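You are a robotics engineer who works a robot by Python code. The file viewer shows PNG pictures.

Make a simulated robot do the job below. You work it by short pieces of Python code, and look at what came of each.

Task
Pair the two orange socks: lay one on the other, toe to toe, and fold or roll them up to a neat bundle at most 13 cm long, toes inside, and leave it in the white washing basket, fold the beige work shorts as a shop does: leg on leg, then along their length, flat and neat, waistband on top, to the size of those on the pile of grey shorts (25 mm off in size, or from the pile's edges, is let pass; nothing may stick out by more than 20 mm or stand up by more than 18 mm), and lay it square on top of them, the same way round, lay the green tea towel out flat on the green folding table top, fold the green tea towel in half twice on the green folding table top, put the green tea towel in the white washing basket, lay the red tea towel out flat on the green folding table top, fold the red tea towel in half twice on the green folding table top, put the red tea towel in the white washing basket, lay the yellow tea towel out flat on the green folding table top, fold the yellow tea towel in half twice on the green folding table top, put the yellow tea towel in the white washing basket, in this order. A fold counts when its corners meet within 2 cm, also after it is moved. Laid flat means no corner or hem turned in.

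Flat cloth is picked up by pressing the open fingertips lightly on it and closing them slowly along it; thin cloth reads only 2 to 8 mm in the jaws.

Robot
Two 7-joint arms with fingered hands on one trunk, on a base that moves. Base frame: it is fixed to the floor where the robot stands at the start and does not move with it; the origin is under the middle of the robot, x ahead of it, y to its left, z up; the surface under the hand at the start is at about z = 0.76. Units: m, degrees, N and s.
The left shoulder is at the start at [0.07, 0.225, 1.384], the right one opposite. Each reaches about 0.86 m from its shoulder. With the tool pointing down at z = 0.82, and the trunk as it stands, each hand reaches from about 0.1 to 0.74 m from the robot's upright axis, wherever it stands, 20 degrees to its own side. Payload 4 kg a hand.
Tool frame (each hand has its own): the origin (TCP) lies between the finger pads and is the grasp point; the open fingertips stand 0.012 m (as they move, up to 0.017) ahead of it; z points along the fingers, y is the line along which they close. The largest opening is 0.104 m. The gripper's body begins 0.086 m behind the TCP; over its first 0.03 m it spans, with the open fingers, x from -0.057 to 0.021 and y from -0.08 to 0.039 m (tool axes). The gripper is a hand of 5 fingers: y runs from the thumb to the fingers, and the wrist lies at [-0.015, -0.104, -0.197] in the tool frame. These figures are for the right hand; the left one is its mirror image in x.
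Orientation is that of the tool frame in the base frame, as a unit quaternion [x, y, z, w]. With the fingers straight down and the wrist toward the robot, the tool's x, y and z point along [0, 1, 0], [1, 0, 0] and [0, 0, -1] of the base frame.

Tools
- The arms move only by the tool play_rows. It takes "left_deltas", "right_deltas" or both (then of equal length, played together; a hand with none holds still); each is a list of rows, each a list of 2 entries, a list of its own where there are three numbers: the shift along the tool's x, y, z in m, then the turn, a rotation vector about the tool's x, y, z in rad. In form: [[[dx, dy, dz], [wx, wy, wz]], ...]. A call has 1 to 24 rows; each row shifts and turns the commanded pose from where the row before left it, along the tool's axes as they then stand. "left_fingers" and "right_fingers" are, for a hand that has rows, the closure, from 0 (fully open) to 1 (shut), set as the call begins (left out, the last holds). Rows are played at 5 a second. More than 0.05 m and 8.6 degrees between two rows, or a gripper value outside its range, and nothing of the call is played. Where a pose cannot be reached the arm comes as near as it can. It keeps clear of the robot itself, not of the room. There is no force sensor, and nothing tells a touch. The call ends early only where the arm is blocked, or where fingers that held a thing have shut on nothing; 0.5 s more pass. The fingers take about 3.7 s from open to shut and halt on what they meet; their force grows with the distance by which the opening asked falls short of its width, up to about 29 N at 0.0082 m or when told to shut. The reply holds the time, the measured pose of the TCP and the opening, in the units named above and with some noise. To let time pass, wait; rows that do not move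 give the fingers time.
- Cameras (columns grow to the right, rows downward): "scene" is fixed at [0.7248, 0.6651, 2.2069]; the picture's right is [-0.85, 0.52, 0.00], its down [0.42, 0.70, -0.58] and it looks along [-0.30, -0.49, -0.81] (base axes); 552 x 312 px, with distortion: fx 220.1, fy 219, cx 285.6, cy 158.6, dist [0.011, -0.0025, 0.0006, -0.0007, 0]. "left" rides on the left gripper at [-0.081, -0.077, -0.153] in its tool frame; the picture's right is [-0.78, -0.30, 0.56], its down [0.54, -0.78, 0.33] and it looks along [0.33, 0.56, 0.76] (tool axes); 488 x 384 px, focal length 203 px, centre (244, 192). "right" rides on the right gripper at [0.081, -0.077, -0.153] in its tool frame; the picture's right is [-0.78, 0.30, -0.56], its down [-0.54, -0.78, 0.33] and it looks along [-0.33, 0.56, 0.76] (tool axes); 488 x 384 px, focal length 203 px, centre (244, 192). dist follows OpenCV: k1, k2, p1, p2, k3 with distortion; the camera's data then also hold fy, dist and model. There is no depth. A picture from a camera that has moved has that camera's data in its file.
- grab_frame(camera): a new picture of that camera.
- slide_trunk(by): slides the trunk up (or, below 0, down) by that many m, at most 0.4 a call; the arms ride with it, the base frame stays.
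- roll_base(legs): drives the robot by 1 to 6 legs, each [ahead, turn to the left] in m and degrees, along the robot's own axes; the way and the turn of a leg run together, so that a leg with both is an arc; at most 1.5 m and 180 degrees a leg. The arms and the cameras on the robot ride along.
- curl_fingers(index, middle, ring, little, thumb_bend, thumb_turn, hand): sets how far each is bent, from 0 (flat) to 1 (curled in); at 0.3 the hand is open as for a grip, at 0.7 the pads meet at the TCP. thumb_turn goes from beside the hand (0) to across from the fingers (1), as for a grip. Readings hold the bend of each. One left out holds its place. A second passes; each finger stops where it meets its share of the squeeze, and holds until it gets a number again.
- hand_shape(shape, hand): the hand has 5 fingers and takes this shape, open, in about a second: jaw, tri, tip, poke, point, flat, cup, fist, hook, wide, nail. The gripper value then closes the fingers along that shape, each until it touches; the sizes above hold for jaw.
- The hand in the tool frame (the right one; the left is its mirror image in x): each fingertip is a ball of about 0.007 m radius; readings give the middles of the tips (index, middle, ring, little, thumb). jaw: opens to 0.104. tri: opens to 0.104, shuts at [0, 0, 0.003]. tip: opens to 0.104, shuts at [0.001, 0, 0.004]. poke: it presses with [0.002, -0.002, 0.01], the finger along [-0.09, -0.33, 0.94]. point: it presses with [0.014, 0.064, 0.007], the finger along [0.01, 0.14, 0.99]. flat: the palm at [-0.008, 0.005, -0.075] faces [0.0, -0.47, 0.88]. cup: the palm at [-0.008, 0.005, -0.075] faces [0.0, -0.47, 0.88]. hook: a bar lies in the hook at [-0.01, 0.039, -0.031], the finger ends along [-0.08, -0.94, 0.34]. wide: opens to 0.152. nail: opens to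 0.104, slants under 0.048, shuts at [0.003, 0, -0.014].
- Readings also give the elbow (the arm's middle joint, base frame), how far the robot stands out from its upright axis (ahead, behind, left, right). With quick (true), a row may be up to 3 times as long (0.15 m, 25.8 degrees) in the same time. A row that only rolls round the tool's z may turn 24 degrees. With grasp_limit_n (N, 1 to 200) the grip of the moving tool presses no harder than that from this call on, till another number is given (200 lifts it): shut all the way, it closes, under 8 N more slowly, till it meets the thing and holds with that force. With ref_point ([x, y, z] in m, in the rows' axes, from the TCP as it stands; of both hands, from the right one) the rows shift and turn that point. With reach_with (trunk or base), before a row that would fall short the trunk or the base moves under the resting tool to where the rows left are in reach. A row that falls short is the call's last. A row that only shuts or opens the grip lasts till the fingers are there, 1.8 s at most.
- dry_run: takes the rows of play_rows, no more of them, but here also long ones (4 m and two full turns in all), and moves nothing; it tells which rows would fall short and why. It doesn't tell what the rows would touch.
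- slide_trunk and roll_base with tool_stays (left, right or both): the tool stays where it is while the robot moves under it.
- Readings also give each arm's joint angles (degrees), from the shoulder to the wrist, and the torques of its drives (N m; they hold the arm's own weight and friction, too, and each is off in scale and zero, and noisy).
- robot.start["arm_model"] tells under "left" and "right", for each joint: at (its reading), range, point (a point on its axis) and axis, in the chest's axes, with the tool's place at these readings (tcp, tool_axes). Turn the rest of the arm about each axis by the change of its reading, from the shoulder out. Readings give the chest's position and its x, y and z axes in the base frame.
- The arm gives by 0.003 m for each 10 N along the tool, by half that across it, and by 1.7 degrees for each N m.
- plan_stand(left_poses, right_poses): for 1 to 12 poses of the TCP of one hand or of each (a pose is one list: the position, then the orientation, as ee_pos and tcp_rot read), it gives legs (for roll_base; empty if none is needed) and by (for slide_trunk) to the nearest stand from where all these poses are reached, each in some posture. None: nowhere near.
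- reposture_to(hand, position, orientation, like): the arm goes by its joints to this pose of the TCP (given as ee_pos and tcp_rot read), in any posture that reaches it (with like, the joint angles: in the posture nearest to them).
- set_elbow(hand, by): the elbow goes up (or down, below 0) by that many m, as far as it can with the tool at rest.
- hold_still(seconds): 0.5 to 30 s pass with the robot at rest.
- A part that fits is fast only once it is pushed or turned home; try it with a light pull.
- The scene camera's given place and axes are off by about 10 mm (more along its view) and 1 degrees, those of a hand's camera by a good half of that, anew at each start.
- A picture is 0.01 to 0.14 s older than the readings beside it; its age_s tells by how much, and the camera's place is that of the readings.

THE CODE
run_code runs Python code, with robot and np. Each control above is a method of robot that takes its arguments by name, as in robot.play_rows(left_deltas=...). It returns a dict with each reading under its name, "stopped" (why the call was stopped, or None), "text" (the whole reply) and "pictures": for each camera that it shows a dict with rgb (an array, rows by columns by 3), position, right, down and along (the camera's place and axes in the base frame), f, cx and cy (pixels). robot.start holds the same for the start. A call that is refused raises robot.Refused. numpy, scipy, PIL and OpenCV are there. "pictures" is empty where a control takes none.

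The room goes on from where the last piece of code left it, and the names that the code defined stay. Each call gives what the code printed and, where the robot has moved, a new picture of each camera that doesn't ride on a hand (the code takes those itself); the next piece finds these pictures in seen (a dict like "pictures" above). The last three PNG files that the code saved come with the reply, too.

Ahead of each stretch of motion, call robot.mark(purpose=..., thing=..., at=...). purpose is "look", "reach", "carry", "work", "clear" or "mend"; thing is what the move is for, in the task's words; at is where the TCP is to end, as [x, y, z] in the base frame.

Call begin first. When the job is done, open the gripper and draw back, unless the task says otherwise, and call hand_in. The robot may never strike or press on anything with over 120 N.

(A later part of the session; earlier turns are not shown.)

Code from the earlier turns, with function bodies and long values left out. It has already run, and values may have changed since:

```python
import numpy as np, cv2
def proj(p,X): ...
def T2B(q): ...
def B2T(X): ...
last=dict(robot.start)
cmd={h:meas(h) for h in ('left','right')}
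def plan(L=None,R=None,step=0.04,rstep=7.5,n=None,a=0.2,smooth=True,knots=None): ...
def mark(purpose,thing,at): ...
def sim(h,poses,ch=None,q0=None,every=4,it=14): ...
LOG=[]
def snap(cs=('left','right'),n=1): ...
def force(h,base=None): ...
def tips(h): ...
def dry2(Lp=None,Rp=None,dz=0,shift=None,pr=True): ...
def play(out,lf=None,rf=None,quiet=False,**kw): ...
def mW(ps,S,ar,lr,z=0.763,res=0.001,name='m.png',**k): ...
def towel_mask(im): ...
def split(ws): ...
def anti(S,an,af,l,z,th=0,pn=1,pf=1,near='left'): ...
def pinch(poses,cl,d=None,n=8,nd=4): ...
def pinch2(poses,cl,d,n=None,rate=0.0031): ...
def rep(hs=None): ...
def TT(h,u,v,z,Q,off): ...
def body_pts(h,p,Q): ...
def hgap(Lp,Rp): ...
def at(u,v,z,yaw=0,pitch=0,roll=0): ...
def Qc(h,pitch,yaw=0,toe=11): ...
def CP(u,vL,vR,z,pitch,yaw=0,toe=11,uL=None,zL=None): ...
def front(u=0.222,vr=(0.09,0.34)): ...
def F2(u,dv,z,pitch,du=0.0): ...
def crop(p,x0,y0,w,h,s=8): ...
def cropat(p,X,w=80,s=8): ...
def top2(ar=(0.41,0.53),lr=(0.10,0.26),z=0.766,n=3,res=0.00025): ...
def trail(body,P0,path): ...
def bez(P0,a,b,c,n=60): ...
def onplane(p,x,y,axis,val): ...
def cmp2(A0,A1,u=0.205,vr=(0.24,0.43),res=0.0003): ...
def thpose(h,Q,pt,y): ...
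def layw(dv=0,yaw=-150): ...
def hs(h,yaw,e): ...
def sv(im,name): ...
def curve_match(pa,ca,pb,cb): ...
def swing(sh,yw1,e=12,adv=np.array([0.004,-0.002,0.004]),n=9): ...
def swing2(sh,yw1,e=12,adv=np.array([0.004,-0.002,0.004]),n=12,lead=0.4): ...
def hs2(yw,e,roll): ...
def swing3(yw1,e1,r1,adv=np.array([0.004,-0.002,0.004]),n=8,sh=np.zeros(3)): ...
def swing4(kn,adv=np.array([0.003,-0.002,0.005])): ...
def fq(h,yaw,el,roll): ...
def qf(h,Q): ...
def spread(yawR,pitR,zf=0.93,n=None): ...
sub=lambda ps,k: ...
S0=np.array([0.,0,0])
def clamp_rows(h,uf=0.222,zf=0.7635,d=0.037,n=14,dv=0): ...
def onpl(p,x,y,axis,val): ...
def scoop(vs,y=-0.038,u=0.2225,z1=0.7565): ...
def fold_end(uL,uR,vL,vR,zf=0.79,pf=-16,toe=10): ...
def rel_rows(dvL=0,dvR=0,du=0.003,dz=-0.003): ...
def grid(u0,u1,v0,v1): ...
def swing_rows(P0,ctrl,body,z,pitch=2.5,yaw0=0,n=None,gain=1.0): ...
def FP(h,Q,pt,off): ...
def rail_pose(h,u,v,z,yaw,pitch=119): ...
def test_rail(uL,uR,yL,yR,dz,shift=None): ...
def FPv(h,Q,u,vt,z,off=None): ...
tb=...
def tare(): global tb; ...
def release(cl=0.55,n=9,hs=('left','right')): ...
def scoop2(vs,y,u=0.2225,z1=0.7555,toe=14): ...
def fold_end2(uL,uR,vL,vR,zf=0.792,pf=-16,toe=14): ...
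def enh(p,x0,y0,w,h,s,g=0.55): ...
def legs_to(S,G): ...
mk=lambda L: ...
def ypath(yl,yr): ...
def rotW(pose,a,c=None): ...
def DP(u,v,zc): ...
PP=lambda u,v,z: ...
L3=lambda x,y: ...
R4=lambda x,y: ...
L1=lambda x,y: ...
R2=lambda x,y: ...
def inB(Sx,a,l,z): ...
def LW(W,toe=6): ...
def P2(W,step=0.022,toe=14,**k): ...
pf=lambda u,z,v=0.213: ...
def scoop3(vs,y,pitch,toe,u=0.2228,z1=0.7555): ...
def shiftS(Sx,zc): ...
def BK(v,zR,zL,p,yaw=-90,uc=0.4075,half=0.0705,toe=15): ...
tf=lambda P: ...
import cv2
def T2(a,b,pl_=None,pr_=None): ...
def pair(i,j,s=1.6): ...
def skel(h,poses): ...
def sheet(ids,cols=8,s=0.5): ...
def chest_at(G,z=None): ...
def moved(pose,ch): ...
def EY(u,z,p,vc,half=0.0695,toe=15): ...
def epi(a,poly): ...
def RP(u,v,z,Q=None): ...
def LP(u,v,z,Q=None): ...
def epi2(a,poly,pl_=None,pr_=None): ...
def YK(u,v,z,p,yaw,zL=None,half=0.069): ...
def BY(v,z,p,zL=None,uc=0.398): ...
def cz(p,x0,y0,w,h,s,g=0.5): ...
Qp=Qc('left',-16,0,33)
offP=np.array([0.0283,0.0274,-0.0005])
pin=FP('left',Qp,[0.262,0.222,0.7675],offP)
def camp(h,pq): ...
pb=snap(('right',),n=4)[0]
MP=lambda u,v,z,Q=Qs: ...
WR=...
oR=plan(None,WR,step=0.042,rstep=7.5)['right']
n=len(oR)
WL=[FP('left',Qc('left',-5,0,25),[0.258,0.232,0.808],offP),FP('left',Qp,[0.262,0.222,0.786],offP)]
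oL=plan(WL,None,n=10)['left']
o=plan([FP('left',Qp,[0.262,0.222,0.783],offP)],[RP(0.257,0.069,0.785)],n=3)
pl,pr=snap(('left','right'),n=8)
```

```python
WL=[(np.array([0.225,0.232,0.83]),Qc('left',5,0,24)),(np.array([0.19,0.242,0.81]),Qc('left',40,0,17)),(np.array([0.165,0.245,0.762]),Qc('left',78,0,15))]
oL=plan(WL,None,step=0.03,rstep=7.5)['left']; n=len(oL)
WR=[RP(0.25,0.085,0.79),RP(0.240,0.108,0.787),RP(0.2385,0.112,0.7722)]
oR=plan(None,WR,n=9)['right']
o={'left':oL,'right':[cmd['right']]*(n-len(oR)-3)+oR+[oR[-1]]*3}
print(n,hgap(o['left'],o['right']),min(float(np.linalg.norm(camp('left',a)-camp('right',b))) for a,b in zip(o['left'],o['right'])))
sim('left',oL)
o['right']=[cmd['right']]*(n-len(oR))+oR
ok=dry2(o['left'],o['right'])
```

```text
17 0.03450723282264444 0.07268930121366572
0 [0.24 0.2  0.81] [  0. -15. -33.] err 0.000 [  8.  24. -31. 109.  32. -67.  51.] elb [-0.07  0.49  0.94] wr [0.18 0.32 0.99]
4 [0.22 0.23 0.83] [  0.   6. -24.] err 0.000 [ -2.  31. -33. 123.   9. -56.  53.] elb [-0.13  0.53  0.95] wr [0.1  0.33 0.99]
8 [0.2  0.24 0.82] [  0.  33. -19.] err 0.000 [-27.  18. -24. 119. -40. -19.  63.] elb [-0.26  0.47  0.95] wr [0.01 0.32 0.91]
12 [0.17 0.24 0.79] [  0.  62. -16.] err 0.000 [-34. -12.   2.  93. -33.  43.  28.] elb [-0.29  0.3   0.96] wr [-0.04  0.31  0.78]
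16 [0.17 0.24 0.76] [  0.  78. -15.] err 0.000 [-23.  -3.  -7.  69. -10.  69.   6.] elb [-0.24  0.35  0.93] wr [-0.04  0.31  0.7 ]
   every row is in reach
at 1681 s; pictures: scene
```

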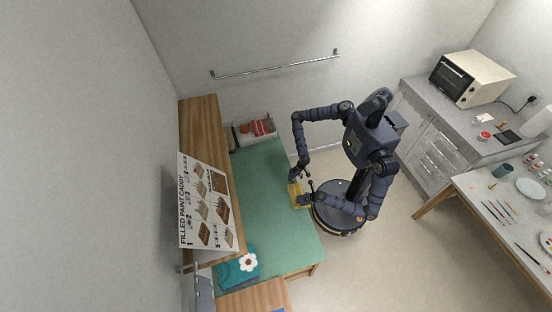

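```python
WL[-1]=(np.array([0.178,0.245,0.76]),Qc('left',78,0,15))
oL=plan(WL,None,step=0.03,rstep=7.5)['left']; n=len(oL)
o={'left':oL,'right':[cmd['right']]*(n-len(oR))+oR}
if dry2(o['left'],o['right']):
    play(o,lf=0.35)
    o=plan(None,[RP(0.2485,0.109,0.7722)],n=4); play(o,quiet=True); print(tips('right')[:2].round(4))
    pl,pr=snap(('left','right'),n=6); print(B2T(pl['position']),tips('left').round(3))
    sv(pair(pr['id'],pl['id'],1.8),'a.png')
    mW([LOG[1178],pr],S0,(0.18,0.35),(0.05,0.18),0.767,0.00017,'m.png')
```

```text
every row is in reach
left T [0.1786 0.2451 0.76  ] ypr [ -0.1  77.8 -15. ] err mm [0.6 0.1 0. ] gap 0.0668 elbow [-0.113  0.493  0.934] q [2.6, 25.5, -74.0, 67.2, -120.6, -85.4, 149.9]
right T [0.2133 0.1048 0.7825] ypr [  0.3 -15.8  -1.8] err mm [ 0.2 -1.5 -0.8] gap 0.0426 elbow [ 0.144 -0.198  1.101] q [64.3, 23.9, -105.2, 105.0, 37.5, -75.3, 93.9]
 t 1686.3 base [-0.1601, 0.1919, -14.0] chest [-0.2024  0.1435  1.2393] stopped None
[[0.2469 0.1083 0.7714]
 [0.2474 0.0919 0.7715]]
[0.0085 0.2046 0.7252] [[0.189 0.238 0.799]
 [0.193 0.254 0.798]
 [0.195 0.273 0.8  ]
 [0.185 0.29  0.802]
 [0.172 0.245 0.718]]
at 1688 s; pictures: scene, a.png, m.png
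```

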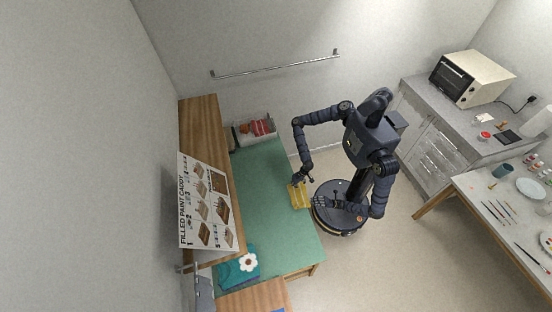

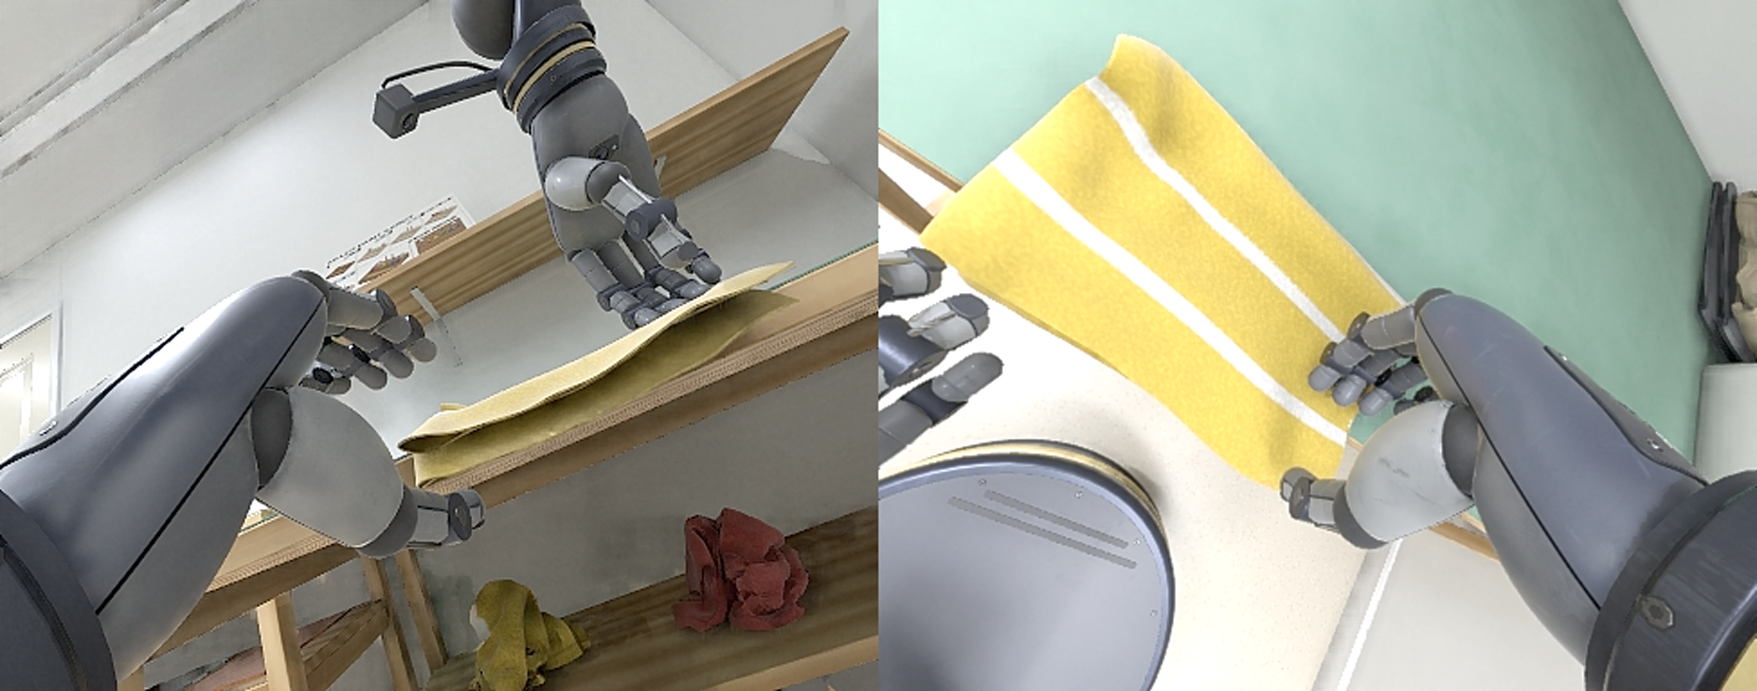

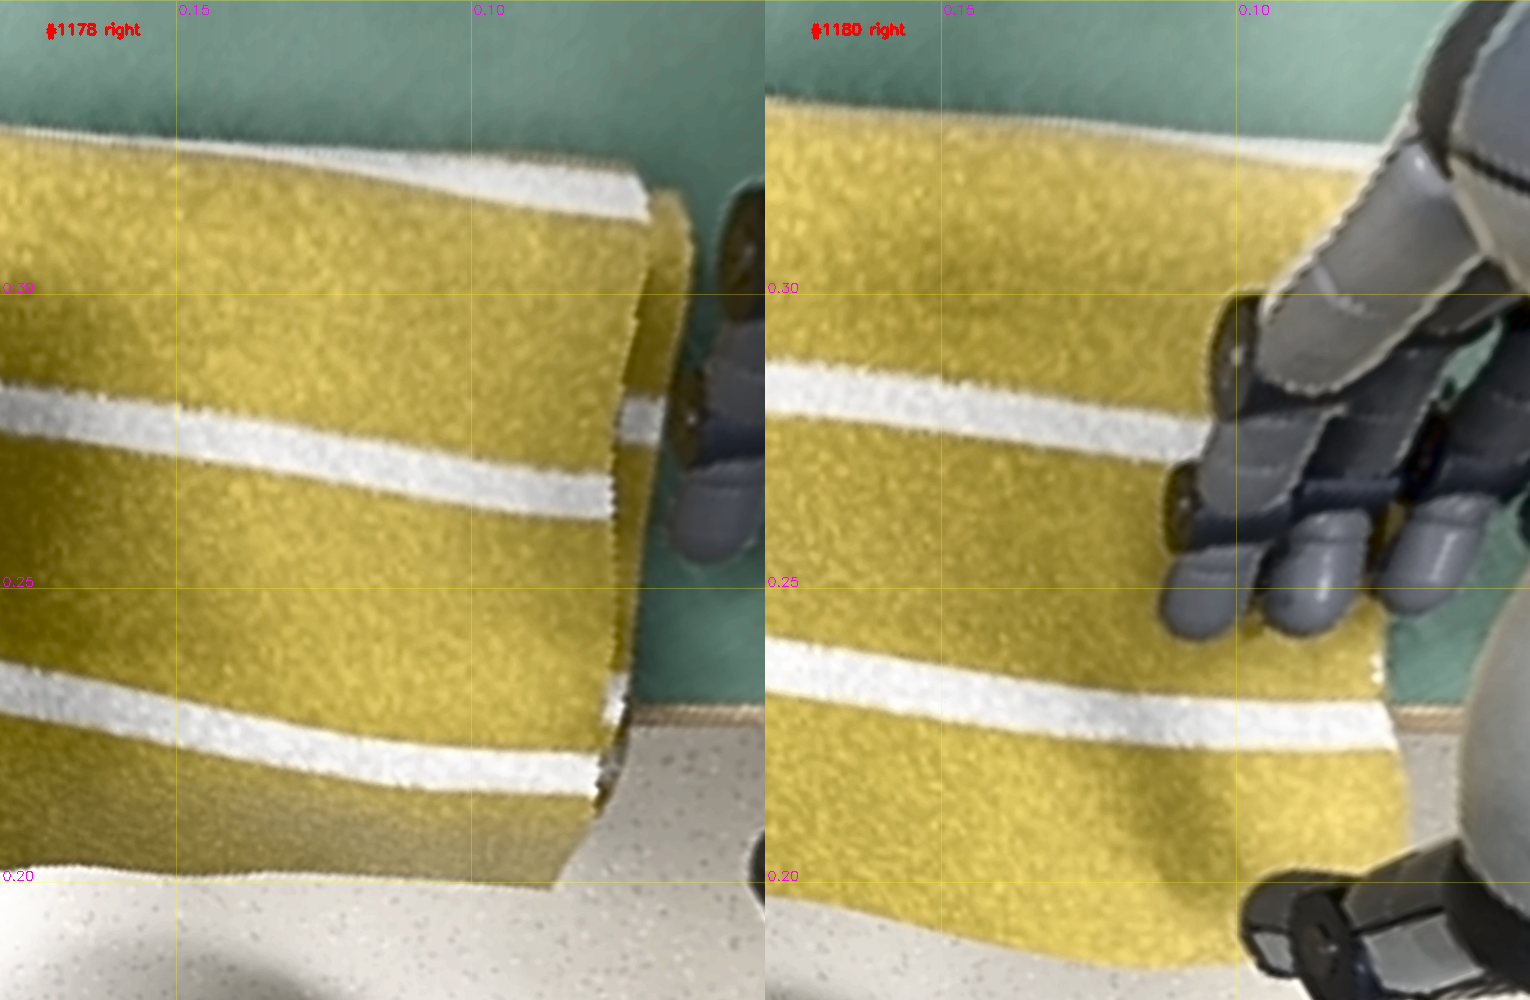

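```python
pl,pr=snap(('left','right'),n=16)
im=cv2.resize(pl['rgb'][130:220,340:460],None,fx=12,fy=12,interpolation=cv2.INTER_LANCZOS4)
sv(crop(pl,340,130,120,90,12),'a.png')
sv(crop(pl,215,205,110,75,12),'b.png')
```

```text
at 1688 s; pictures: a.png, b.png
```

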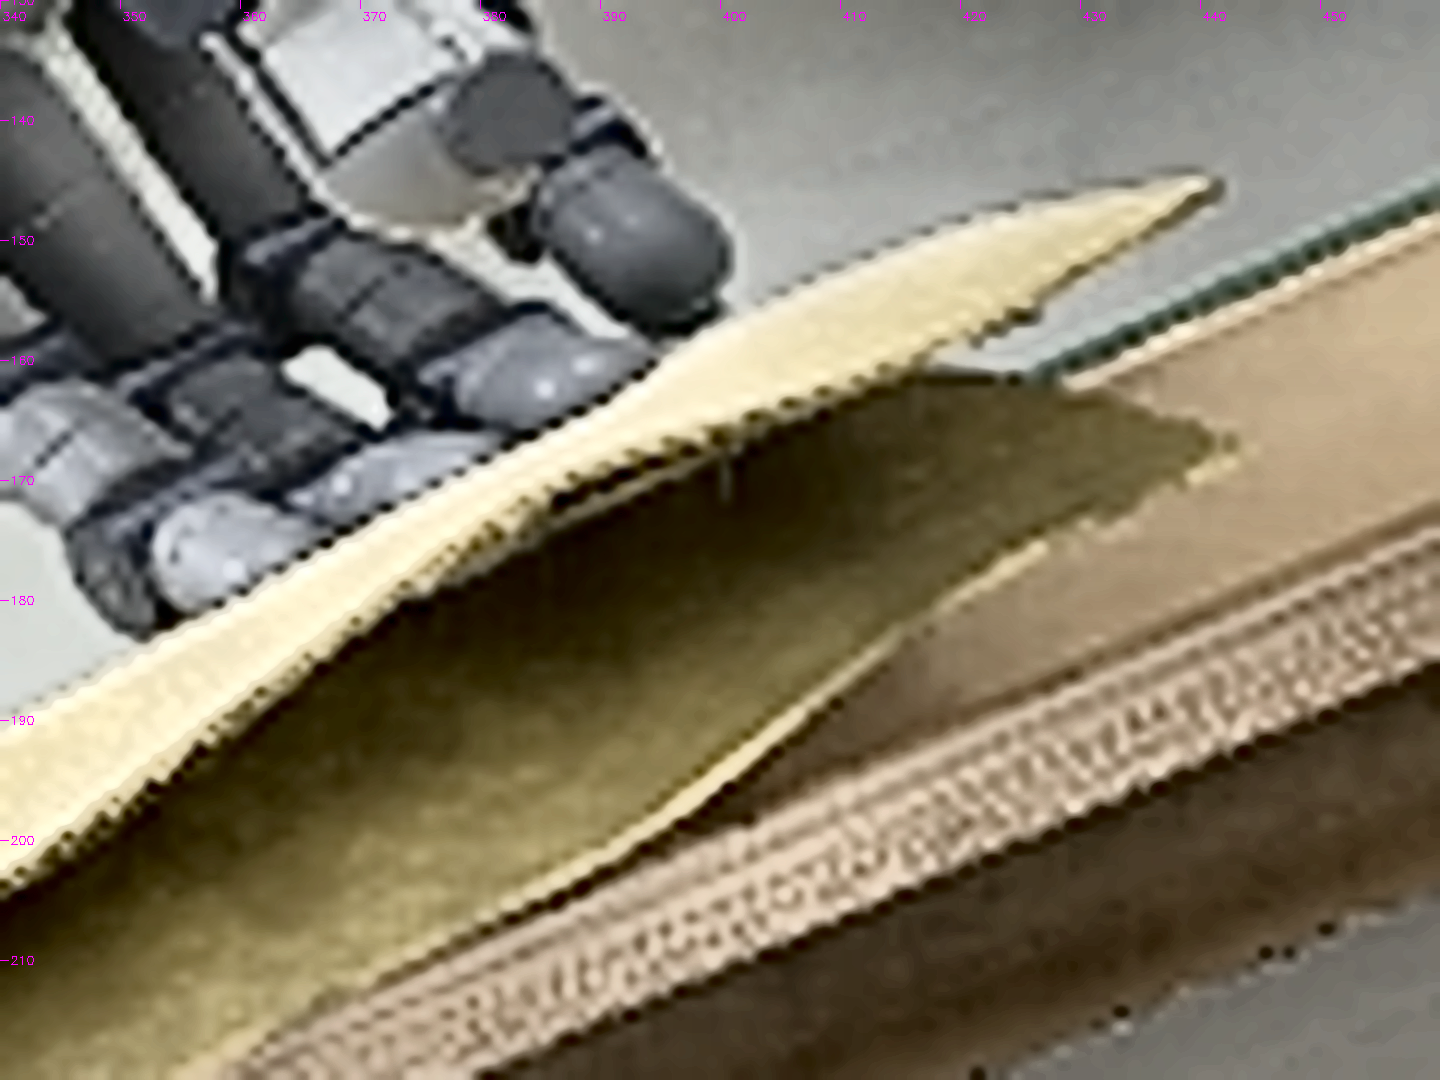

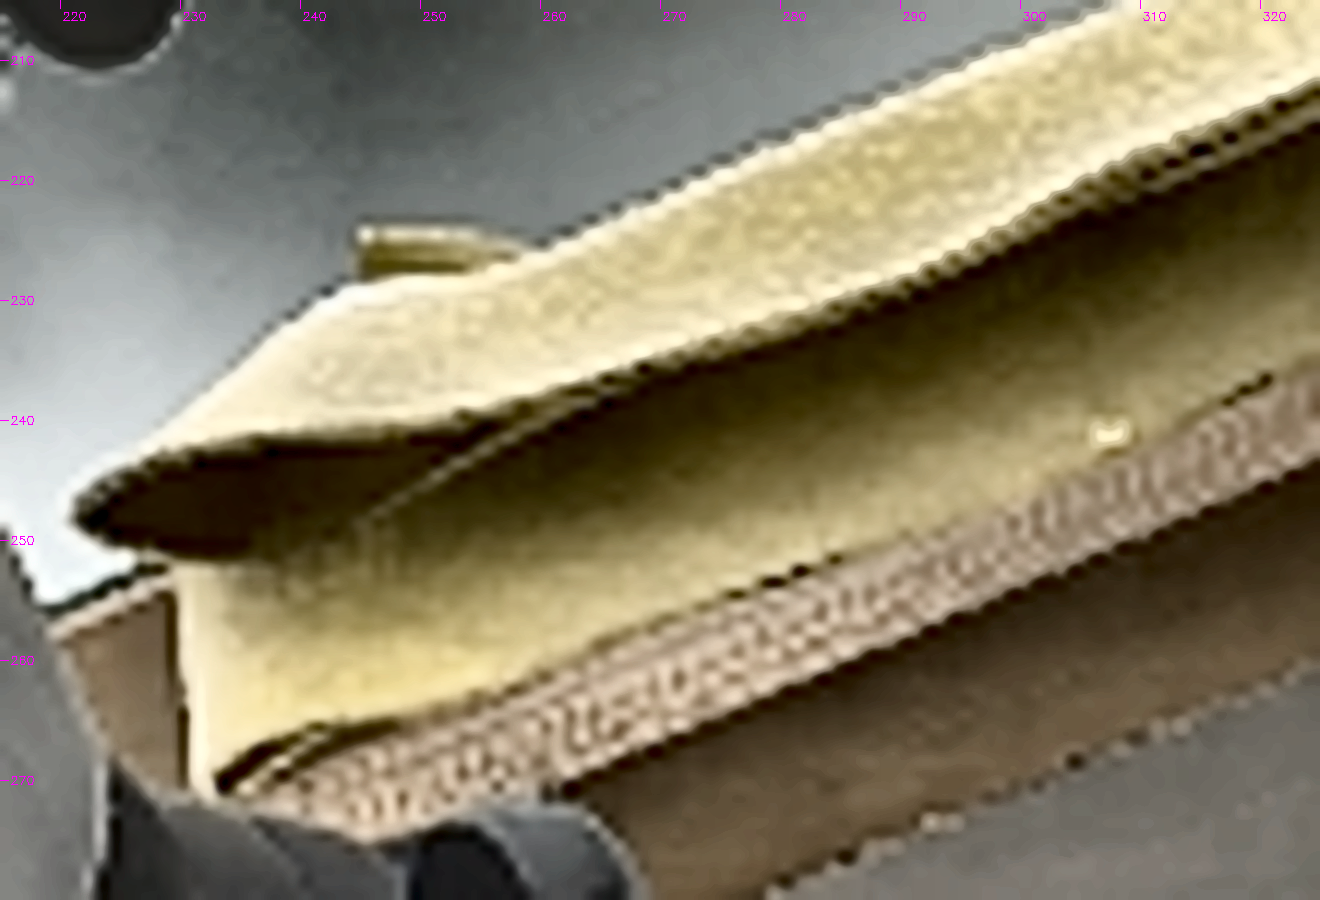

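```python
for nm,x,y in [('L4',441,145.5),('L3',426,156),('L2',443,167),('L1',432,173.5),('edge',428.5,162)]:
    print(nm,[onpl(pl,x,y,1,v).round(4)[[0,2]] for v in (0.070,0.074,0.078)])
for nm,x,y in [('top edge',450,151.5),('lower edge',450,178),('tex low',450,190),('apron low',450,207.5),('lowtail',232,271),('low hem',262,260),('up tail',221,248),('up hem',262,237.5)]:
    print(nm,[onpl(pl,x,y,0,u).round(4)[1:] for u in (0.205,0.231,0.26)])
WR=[RP(0.2485,0.108,0.79),(np.array([0.21,0.10,0.83]),Qc('right',10,0,8)),(np.array([0.185,0.103,0.81]),Qc('right',42,0,14)),(np.array([0.172,0.105,0.755]),Qc('right',78,0,15))]
oR=plan(None,WR,step=0.03,rstep=7.5)['right']; print(len(oR))
sim('right',oR)
print(hgap([cmd['left']]*len(oR),oR),min(float(np.linalg.norm(camp('left',cmd['left'])-camp('right',b))) for b in oR))
dry2(None,oR)
```

```text
L4 [array([0.1909, 0.7607]), array([0.1855, 0.7597]), array([0.1801, 0.7586])]
L3 [array([0.2115, 0.7617]), array([0.2055, 0.7607]), array([0.1995, 0.7596])]
L2 [array([0.205 , 0.7464]), array([0.1992, 0.7458]), array([0.1933, 0.7451])]
L1 [array([0.2206, 0.7467]), array([0.2143, 0.7461]), array([0.208 , 0.7455])]
edge [array([0.2142, 0.7564]), array([0.2081, 0.7555]), array([0.202 , 0.7546])]
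top edge [array([0.0576, 0.7557]), array([0.0381, 0.7597]), array([0.0164, 0.7642])]
lower edge [array([0.0716, 0.7362]), array([0.054 , 0.7376]), array([0.0344, 0.7392])]
tex low [array([0.0777, 0.7277]), array([0.0609, 0.728 ]), array([0.0422, 0.7284])]
apron low [array([0.0863, 0.7158]), array([0.0706, 0.7146]), array([0.0531, 0.7132])]
lowtail [array([0.2736, 0.737 ]), array([0.2828, 0.7386]), array([0.293 , 0.7403])]
low hem [array([0.2426, 0.7354]), array([0.2476, 0.7368]), array([0.2533, 0.7383])]
up tail [array([0.2768, 0.7613]), array([0.2864, 0.7661]), array([0.297 , 0.7714])]
up hem [array([0.2344, 0.7542]), array([0.2384, 0.7581]), array([0.2428, 0.7624])]
17
0 [0.22 0.1  0.79] [ -0. -16.  -2.] err 0.000 [  63.   25. -102.  104.   38.  -77.   91.] elb [ 0.14 -0.2   1.1 ] wr [0.18 0.09 1.01]
4 [0.21 0.1  0.83] [0. 4. 6.] err 0.000 [ 52.  33. -96. 120.   7. -82.  98.] elb [ 0.09 -0.24  1.06] wr [0.1  0.07 1.02]
8 [0.19 0.1  0.82] [ 0. 32. 12.] err 0.000 [ 24.  36. -91. 118. -47. -75. 104.] elb [-0.02 -0.26  0.98] wr [0.   0.05 0.92]
12 [0.18 0.1  0.79] [ 0. 61. 14.] err 0.000 [  8.  29. -85.  90. -96. -75. 128.] elb [-0.09 -0.22  0.94] wr [-0.04  0.04  0.78]
16 [0.17 0.1  0.76] [ 0. 78. 15.] err 0.000 [   8.   18.  -86.   62. -113.  -91.  144.] elb [-0.08 -0.16  0.92] wr [-0.03  0.04  0.69]
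0.021213924718966336 0.0630277470089731
   every row is in reach
at 1688 s; pictures: scene
```

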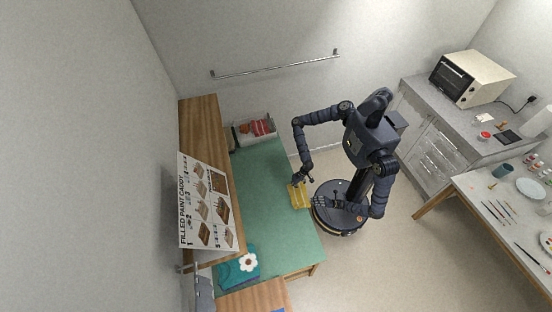

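```python
mark('reach','yellow tea towel',[0.217,0.105,0.765])
play({'right':oR[:2]},quiet=True)
play({'right':oR[2:]},rf=0.35)
pl,pr=snap(('left','right'),n=8); print(tips('right').round(3))
sv(pair(pr['id'],pl['id'],1.8),'a.png')
sv(np.hstack([crop(pl,350,140,110,100,8),crop(pr,170,190,110,100,8)]),'b.png')
```

```text
right T [0.1717 0.1035 0.7543] ypr [-0.2 78.1 15.1] err mm [-0.3 -1.5 -0.7] gap 0.0652 elbow [-0.027 -0.154  0.934] q [20.3, 16.1, -109.9, 61.8, -93.0, -102.8, 141.0]
 t 1692.1 base [-0.1601, 0.1919, -14.0] chest [-0.2023  0.1435  1.2388] stopped None
[[0.183 0.11  0.794]
 [0.187 0.094 0.793]
 [0.188 0.078 0.793]
 [0.179 0.058 0.797]
 [0.166 0.105 0.713]]
at 1692 s; pictures: scene, a.png, b.png
```

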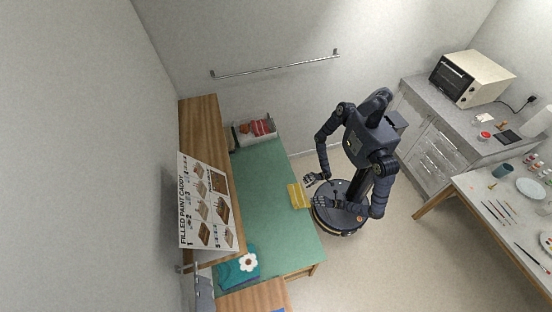

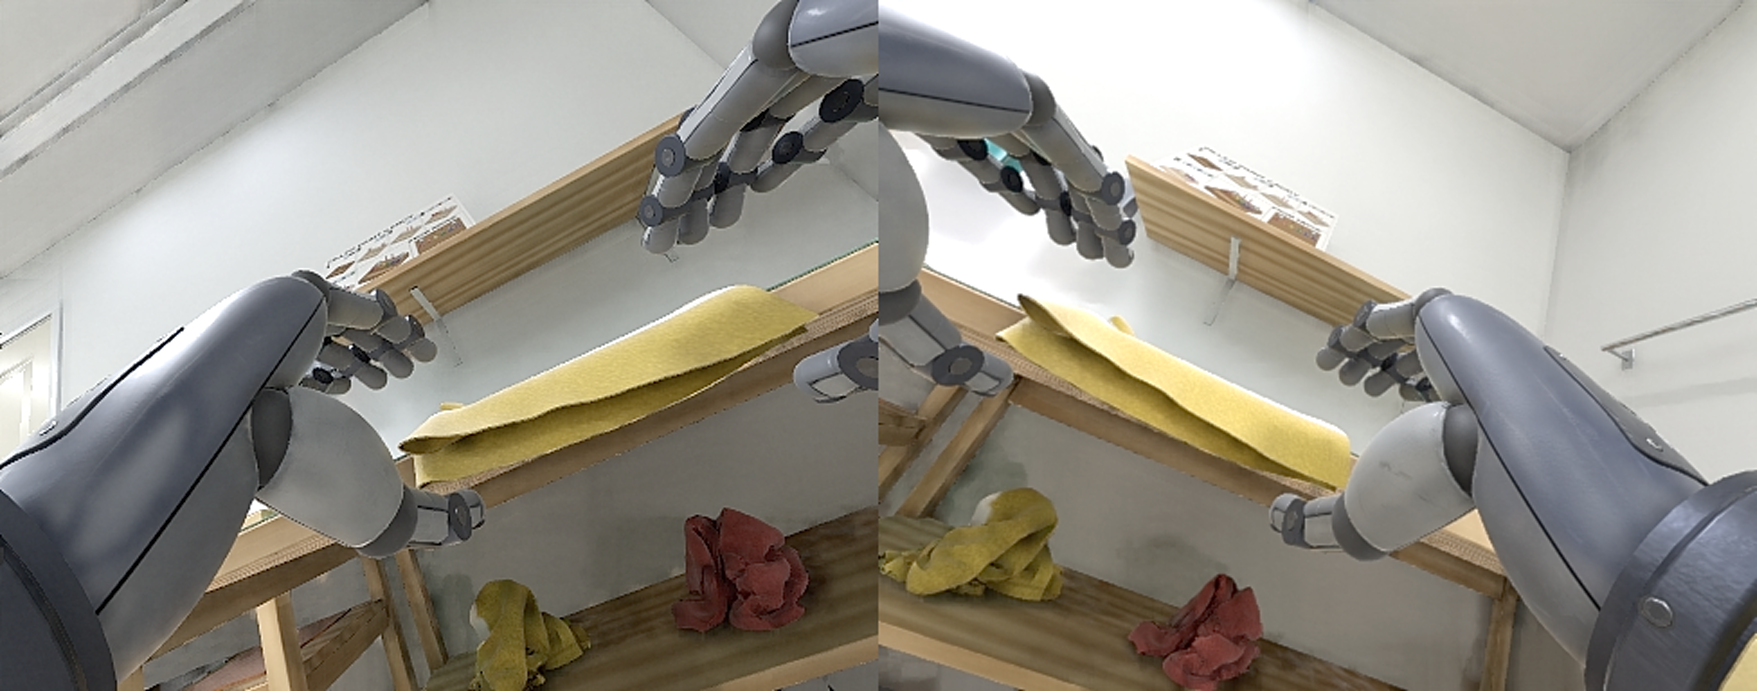

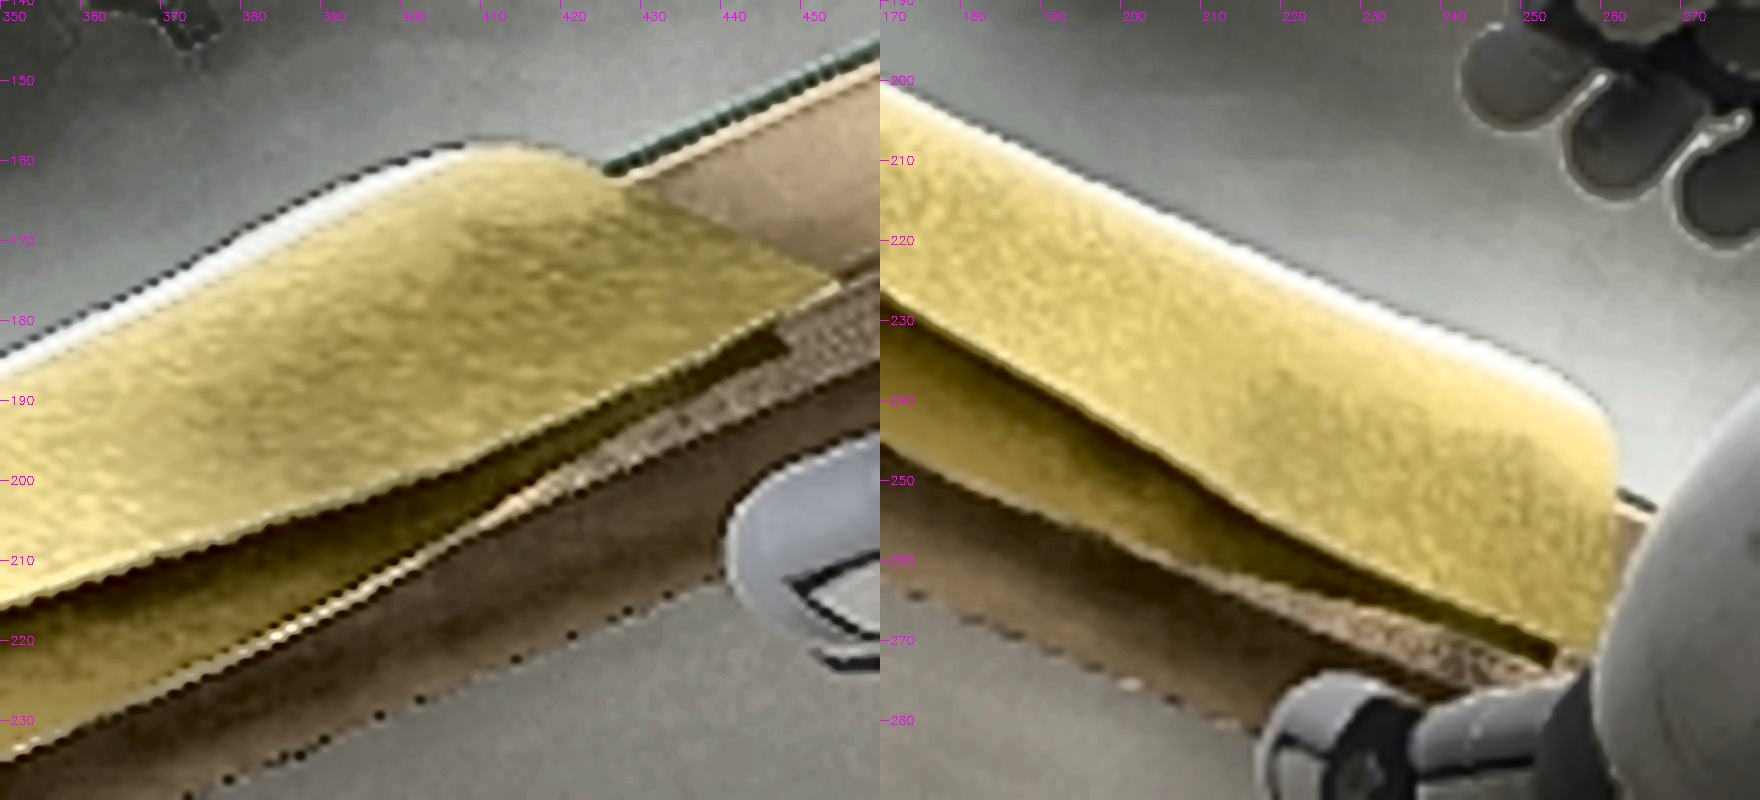

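```python
for nm,l,r in [('L4',(455,175.5),(260.5,271.5)),('L2',(448.5,183.5),(254,273.5)),('up tail',(221,248),(78,163.5)),('low tail',(231,271),(65,187.5))]:
    print(nm,*T2(l,r))
print('low hem at right thumb',[onpl(pr,x,y,0,0.207).round(4) for x,y in [(200,257),(212,262),(225,265),(240,268)]])
print('low hem at left thumb',[onpl(pl,x,y,0,0.21).round(4) for x,y in [(240,266),(255,263),(270,256),(290,249)]])
sv(np.hstack([crop(pr,55,150,90,70,10)]),'a.png')
print(np.array(last['right_fingertips']),np.array(last['left_fingertips']))
print(LOG[1113]['tips'],LOG[1114]['tips'])
```

```text
L4 [0.2097 0.0644 0.7359] [0.0007 0.0007]
L2 [0.2157 0.0685 0.7321] [0.001 0.001]
up tail [0.2148 0.2803 0.7617] [0.0012 0.0012]
low tail [0.2277 0.2827 0.7371] [0.0017 0.0017]
low hem at right thumb [array([0.207 , 0.1301, 0.7246]), array([0.207 , 0.117 , 0.7248]), array([0.207 , 0.1035, 0.727 ]), array([0.207 , 0.0877, 0.7301])]
low hem at left thumb [array([0.21  , 0.266 , 0.7386]), array([0.21  , 0.251 , 0.7356]), array([0.21  , 0.235 , 0.7361]), array([0.21  , 0.215 , 0.7348])]
[[ 0.0058  0.0409  0.0042]
 [-0.0106  0.041   0.0042]
 [-0.0269  0.0411  0.0009]
 [-0.0432  0.0431 -0.0137]
 [ 0.0003 -0.042   0.0031]] [[-0.0064  0.0409  0.0042]
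 [ 0.0104  0.0406  0.0041]
 [ 0.0283  0.0427  0.0006]
 [ 0.0424  0.0427 -0.0133]
 [ 0.0003 -0.0421  0.003 ]]
[[-0.0037  0.0071  0.0049]
 [ 0.0143  0.0046  0.0062]
 [ 0.0275  0.0021  0.0009]
 [ 0.0428  0.0017 -0.0117]
 [ 0.0004 -0.0097  0.0042]] [[ 0.0059  0.0028  0.0041]
 [-0.0135  0.0034  0.0042]
 [-0.0275  0.0023  0.0007]
 [-0.0425  0.002  -0.0126]
 [ 0.0029 -0.0134  0.0038]]
at 1692 s; pictures: a.png
```

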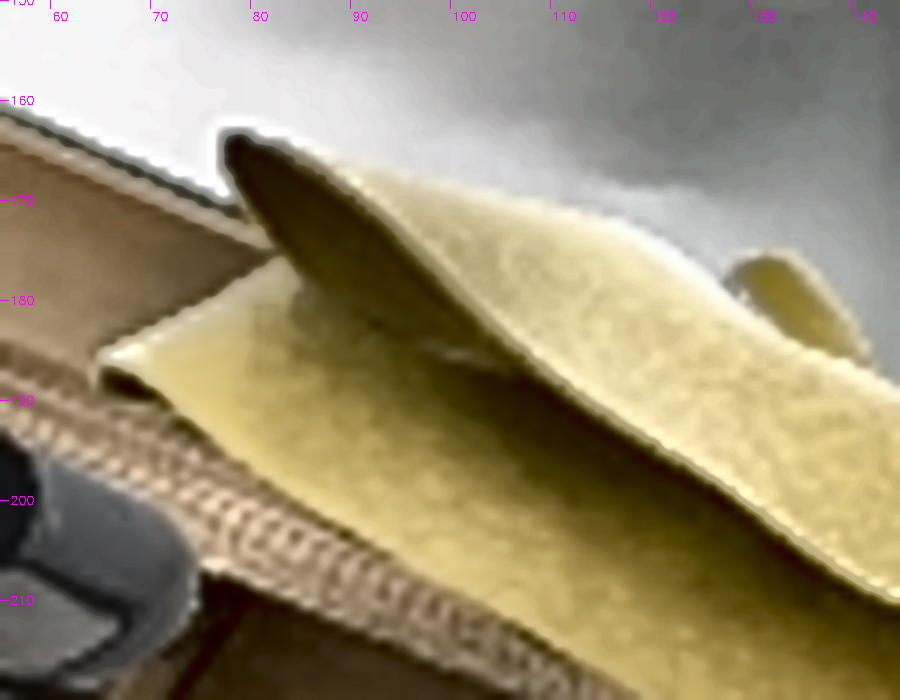

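```python
QL=Qc('left',78,0,15); QR=Qc('right',78,0,15)
def THP(Q,u,v,z,y): return (np.array([u,v,z])-Q@np.array([0,y,0.0035]),Q)
WL=[THP(QL,0.195,0.247,0.715,-0.042),THP(QL,0.2215,0.248,0.717,-0.042)]
WR=[THP(QR,0.19,0.101,0.707,-0.042),THP(QR,0.2205,0.099,0.708,-0.042)]
o=plan(WL,WR,step=0.012)
tare()
if dry2(o['left'],o['right']):
    play(o); print(tips('left').round(3),tips('right').round(3),force('left',tb['left']).round(1),force('right',tb['right']).round(1))
    pl,pr=snap(('left','right'),n=4)
    sv(pair(pr['id'],pl['id'],1.8),'a.png')
```

```text
every row is in reach
left T [0.2276 0.2489 0.7586] ypr [  0.2  77.8 -15.2] err mm [ 0.6  0.  -0.2] gap 0.0668 elbow [-0.087  0.483  0.932] q [7.4, 23.7, -72.9, 62.8, -118.8, -82.5, 153.2]
right T [0.2258 0.0968 0.7491] ypr [ 0.3 77.9 14.6] err mm [-0.1 -1.3 -0.7] gap 0.0652 elbow [-0.009 -0.147  0.939] q [23.5, 14.6, -107.4, 55.7, -90.7, -98.3, 146.9]
 t 1693.7 base [-0.1601, 0.1919, -14.0] chest [-0.2024  0.1435  1.2388] stopped None
[[0.239 0.242 0.798]
 [0.243 0.258 0.797]
 [0.244 0.276 0.799]
 [0.235 0.293 0.801]
 [0.222 0.248 0.717]] [[0.237 0.104 0.789]
 [0.241 0.088 0.788]
 [0.242 0.071 0.788]
 [0.233 0.052 0.792]
 [0.22  0.098 0.707]] [1.6 0.4 1.3] [ 4.3  0.9 -1.1]
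at 1694 s; pictures: scene, a.png
```

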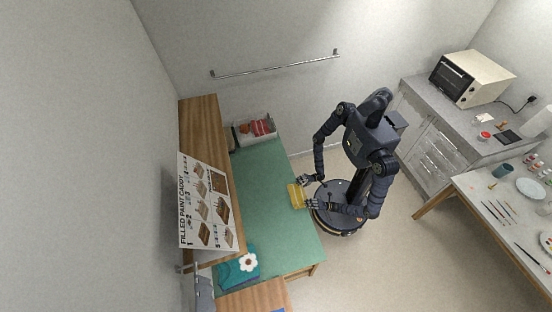

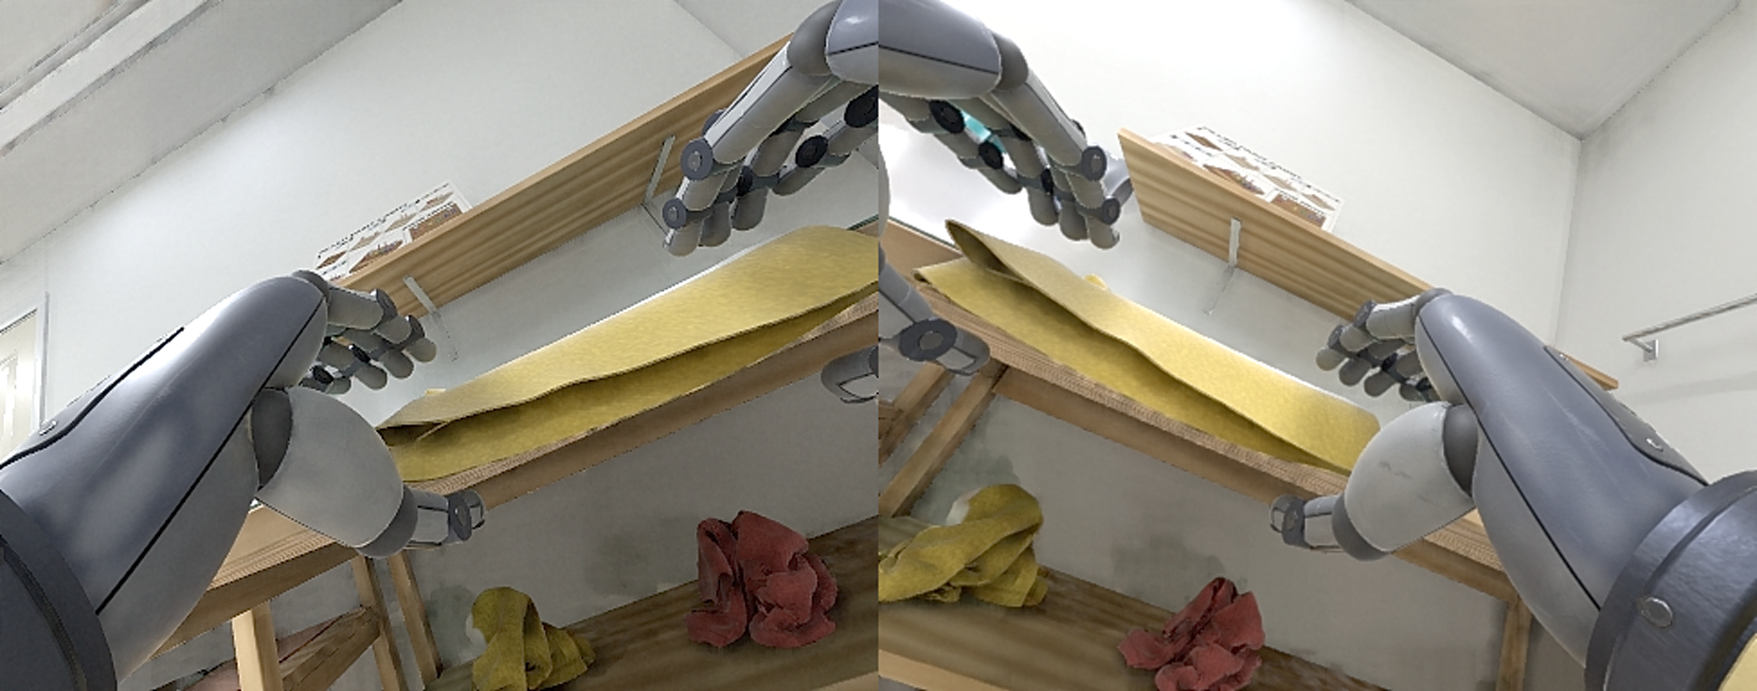

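```python
ys=np.maximum(-0.042+0.0031*np.arange(1,9),-0.042).clip(max=-0.0215)
s=np.linspace(0,1,9)[1:]
ur=np.interp(s,[0,0.4,0.75,1],[0.2205,0.2205,0.216,0.216]); zr=np.interp(s,[0,0.4,0.75,1],[0.708,0.725,0.741,0.751])
ul=np.interp(s,[0,0.45,0.8,1],[0.2215,0.2215,0.2175,0.2175]); zl=np.interp(s,[0,0.45,0.8,1],[0.717,0.733,0.745,0.7515])
o={'left':[THP(QL,u,0.248,z,y) for u,z,y in zip(ul,zl,ys)],'right':[THP(QR,u,0.099,z,y) for u,z,y in zip(ur,zr,ys)]}
if dry2(o['left'],o['right']):
    play(o,lf=0.75,rf=0.75); print(tips('left').round(3),tips('right').round(3))
    pl,pr=snap(('left','right'),n=4)
    sv(pair(pr['id'],pl['id'],1.8),'a.png')
    sv(np.hstack([crop(pl,370,120,118,100,7),crop(pr,170,190,118,100,7)]),'b.png')
    sv(np.hstack([crop(pl,200,190,118,100,7),crop(pr,10,120,118,100,7)]),'c.png')
```

```text
every row is in reach
   NOTE ['stopped in row 7 (right hand): the held thing left the tool; the commanded pose is now the measured one']
left T [0.2197 0.2496 0.767 ] ypr [ -0.3  77.7 -14.6] err mm [ 1.   0.7 -6.2] gap 0.017 elbow [-0.092  0.492  0.935] q [6.3, 25.4, -72.9, 66.7, -118.6, -82.0, 151.2]
right T [0.217  0.0959 0.7649] ypr [ 0.3 77.9 14.6] err mm [-0.1 -2.2 -7.8] gap 0.0218 elbow [-0.007 -0.164  0.944] q [24.1, 17.6, -107.6, 62.8, -91.6, -98.4, 142.8]
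 t 1695.3 base [-0.1601, 0.1919, -14.0] chest [-0.2025  0.1434  1.2388] stopped stopped in row 7 (right hand): the held thing left the tool; the commanded pose is now the measured one
Traceback (most recent call last):
  File "code750", line 7, in <module>
    play(o,lf=0.75,rf=0.75); print(tips('left').round(3),tips('right').round(3))
    ~~~~^^^^^^^^^^^^^^^^^^^
  File "code71", line 16, in play
    status(); sync(out.keys()); raise RuntimeError('move fell short: %s'%r['stopped'])
                                ^^^^^^^^^^^^^^^^^^^^^^^^^^^^^^^^^^^^^^^^^^^^^^^^^^^^^^
RuntimeError: move fell short: stopped in row 7 (right hand): the held thing left the tool; the commanded pose is now the measured one
at 1695 s; pictures: scene
```

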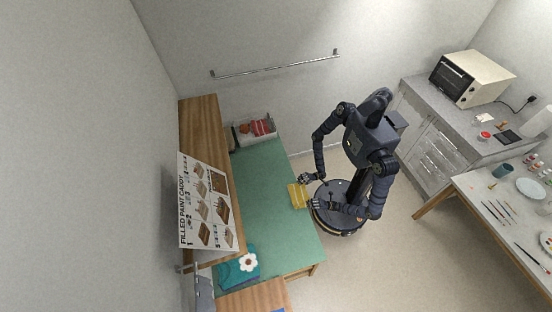

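```python
print(tips('left').round(3),tips('right').round(3)); print(np.array(last['left_fingertips']),np.array(last['right_fingertips']))
pl,pr=snap(('left','right'),n=4)
sv(pair(pr['id'],pl['id'],1.8),'a.png')
sv(np.hstack([crop(pl,370,100,118,100,7),crop(pr,170,190,118,100,7)]),'b.png')
sv(np.hstack([crop(pl,200,190,118,100,7),crop(pr,10,110,118,100,7)]),'c.png')
```

```text
[[0.223 0.243 0.778]
 [0.228 0.259 0.778]
 [0.229 0.276 0.775]
 [0.221 0.292 0.778]
 [0.218 0.249 0.757]] [[0.225 0.103 0.785]
 [0.229 0.087 0.784]
 [0.228 0.069 0.783]
 [0.221 0.051 0.786]
 [0.216 0.097 0.74 ]]
[[-0.006   0.0113  0.0027]
 [ 0.0104  0.0125  0.0035]
 [ 0.0278  0.01    0.0001]
 [ 0.0412  0.0113 -0.0116]
 [-0.0006 -0.0103  0.0008]] [[ 0.0064  0.0212  0.0052]
 [-0.0104  0.0209  0.0055]
 [-0.0274  0.0198 -0.0003]
 [-0.0431  0.0211 -0.0123]
 [-0.0003 -0.0243  0.0045]]
at 1696 s; pictures: a.png, b.png, c.png
```

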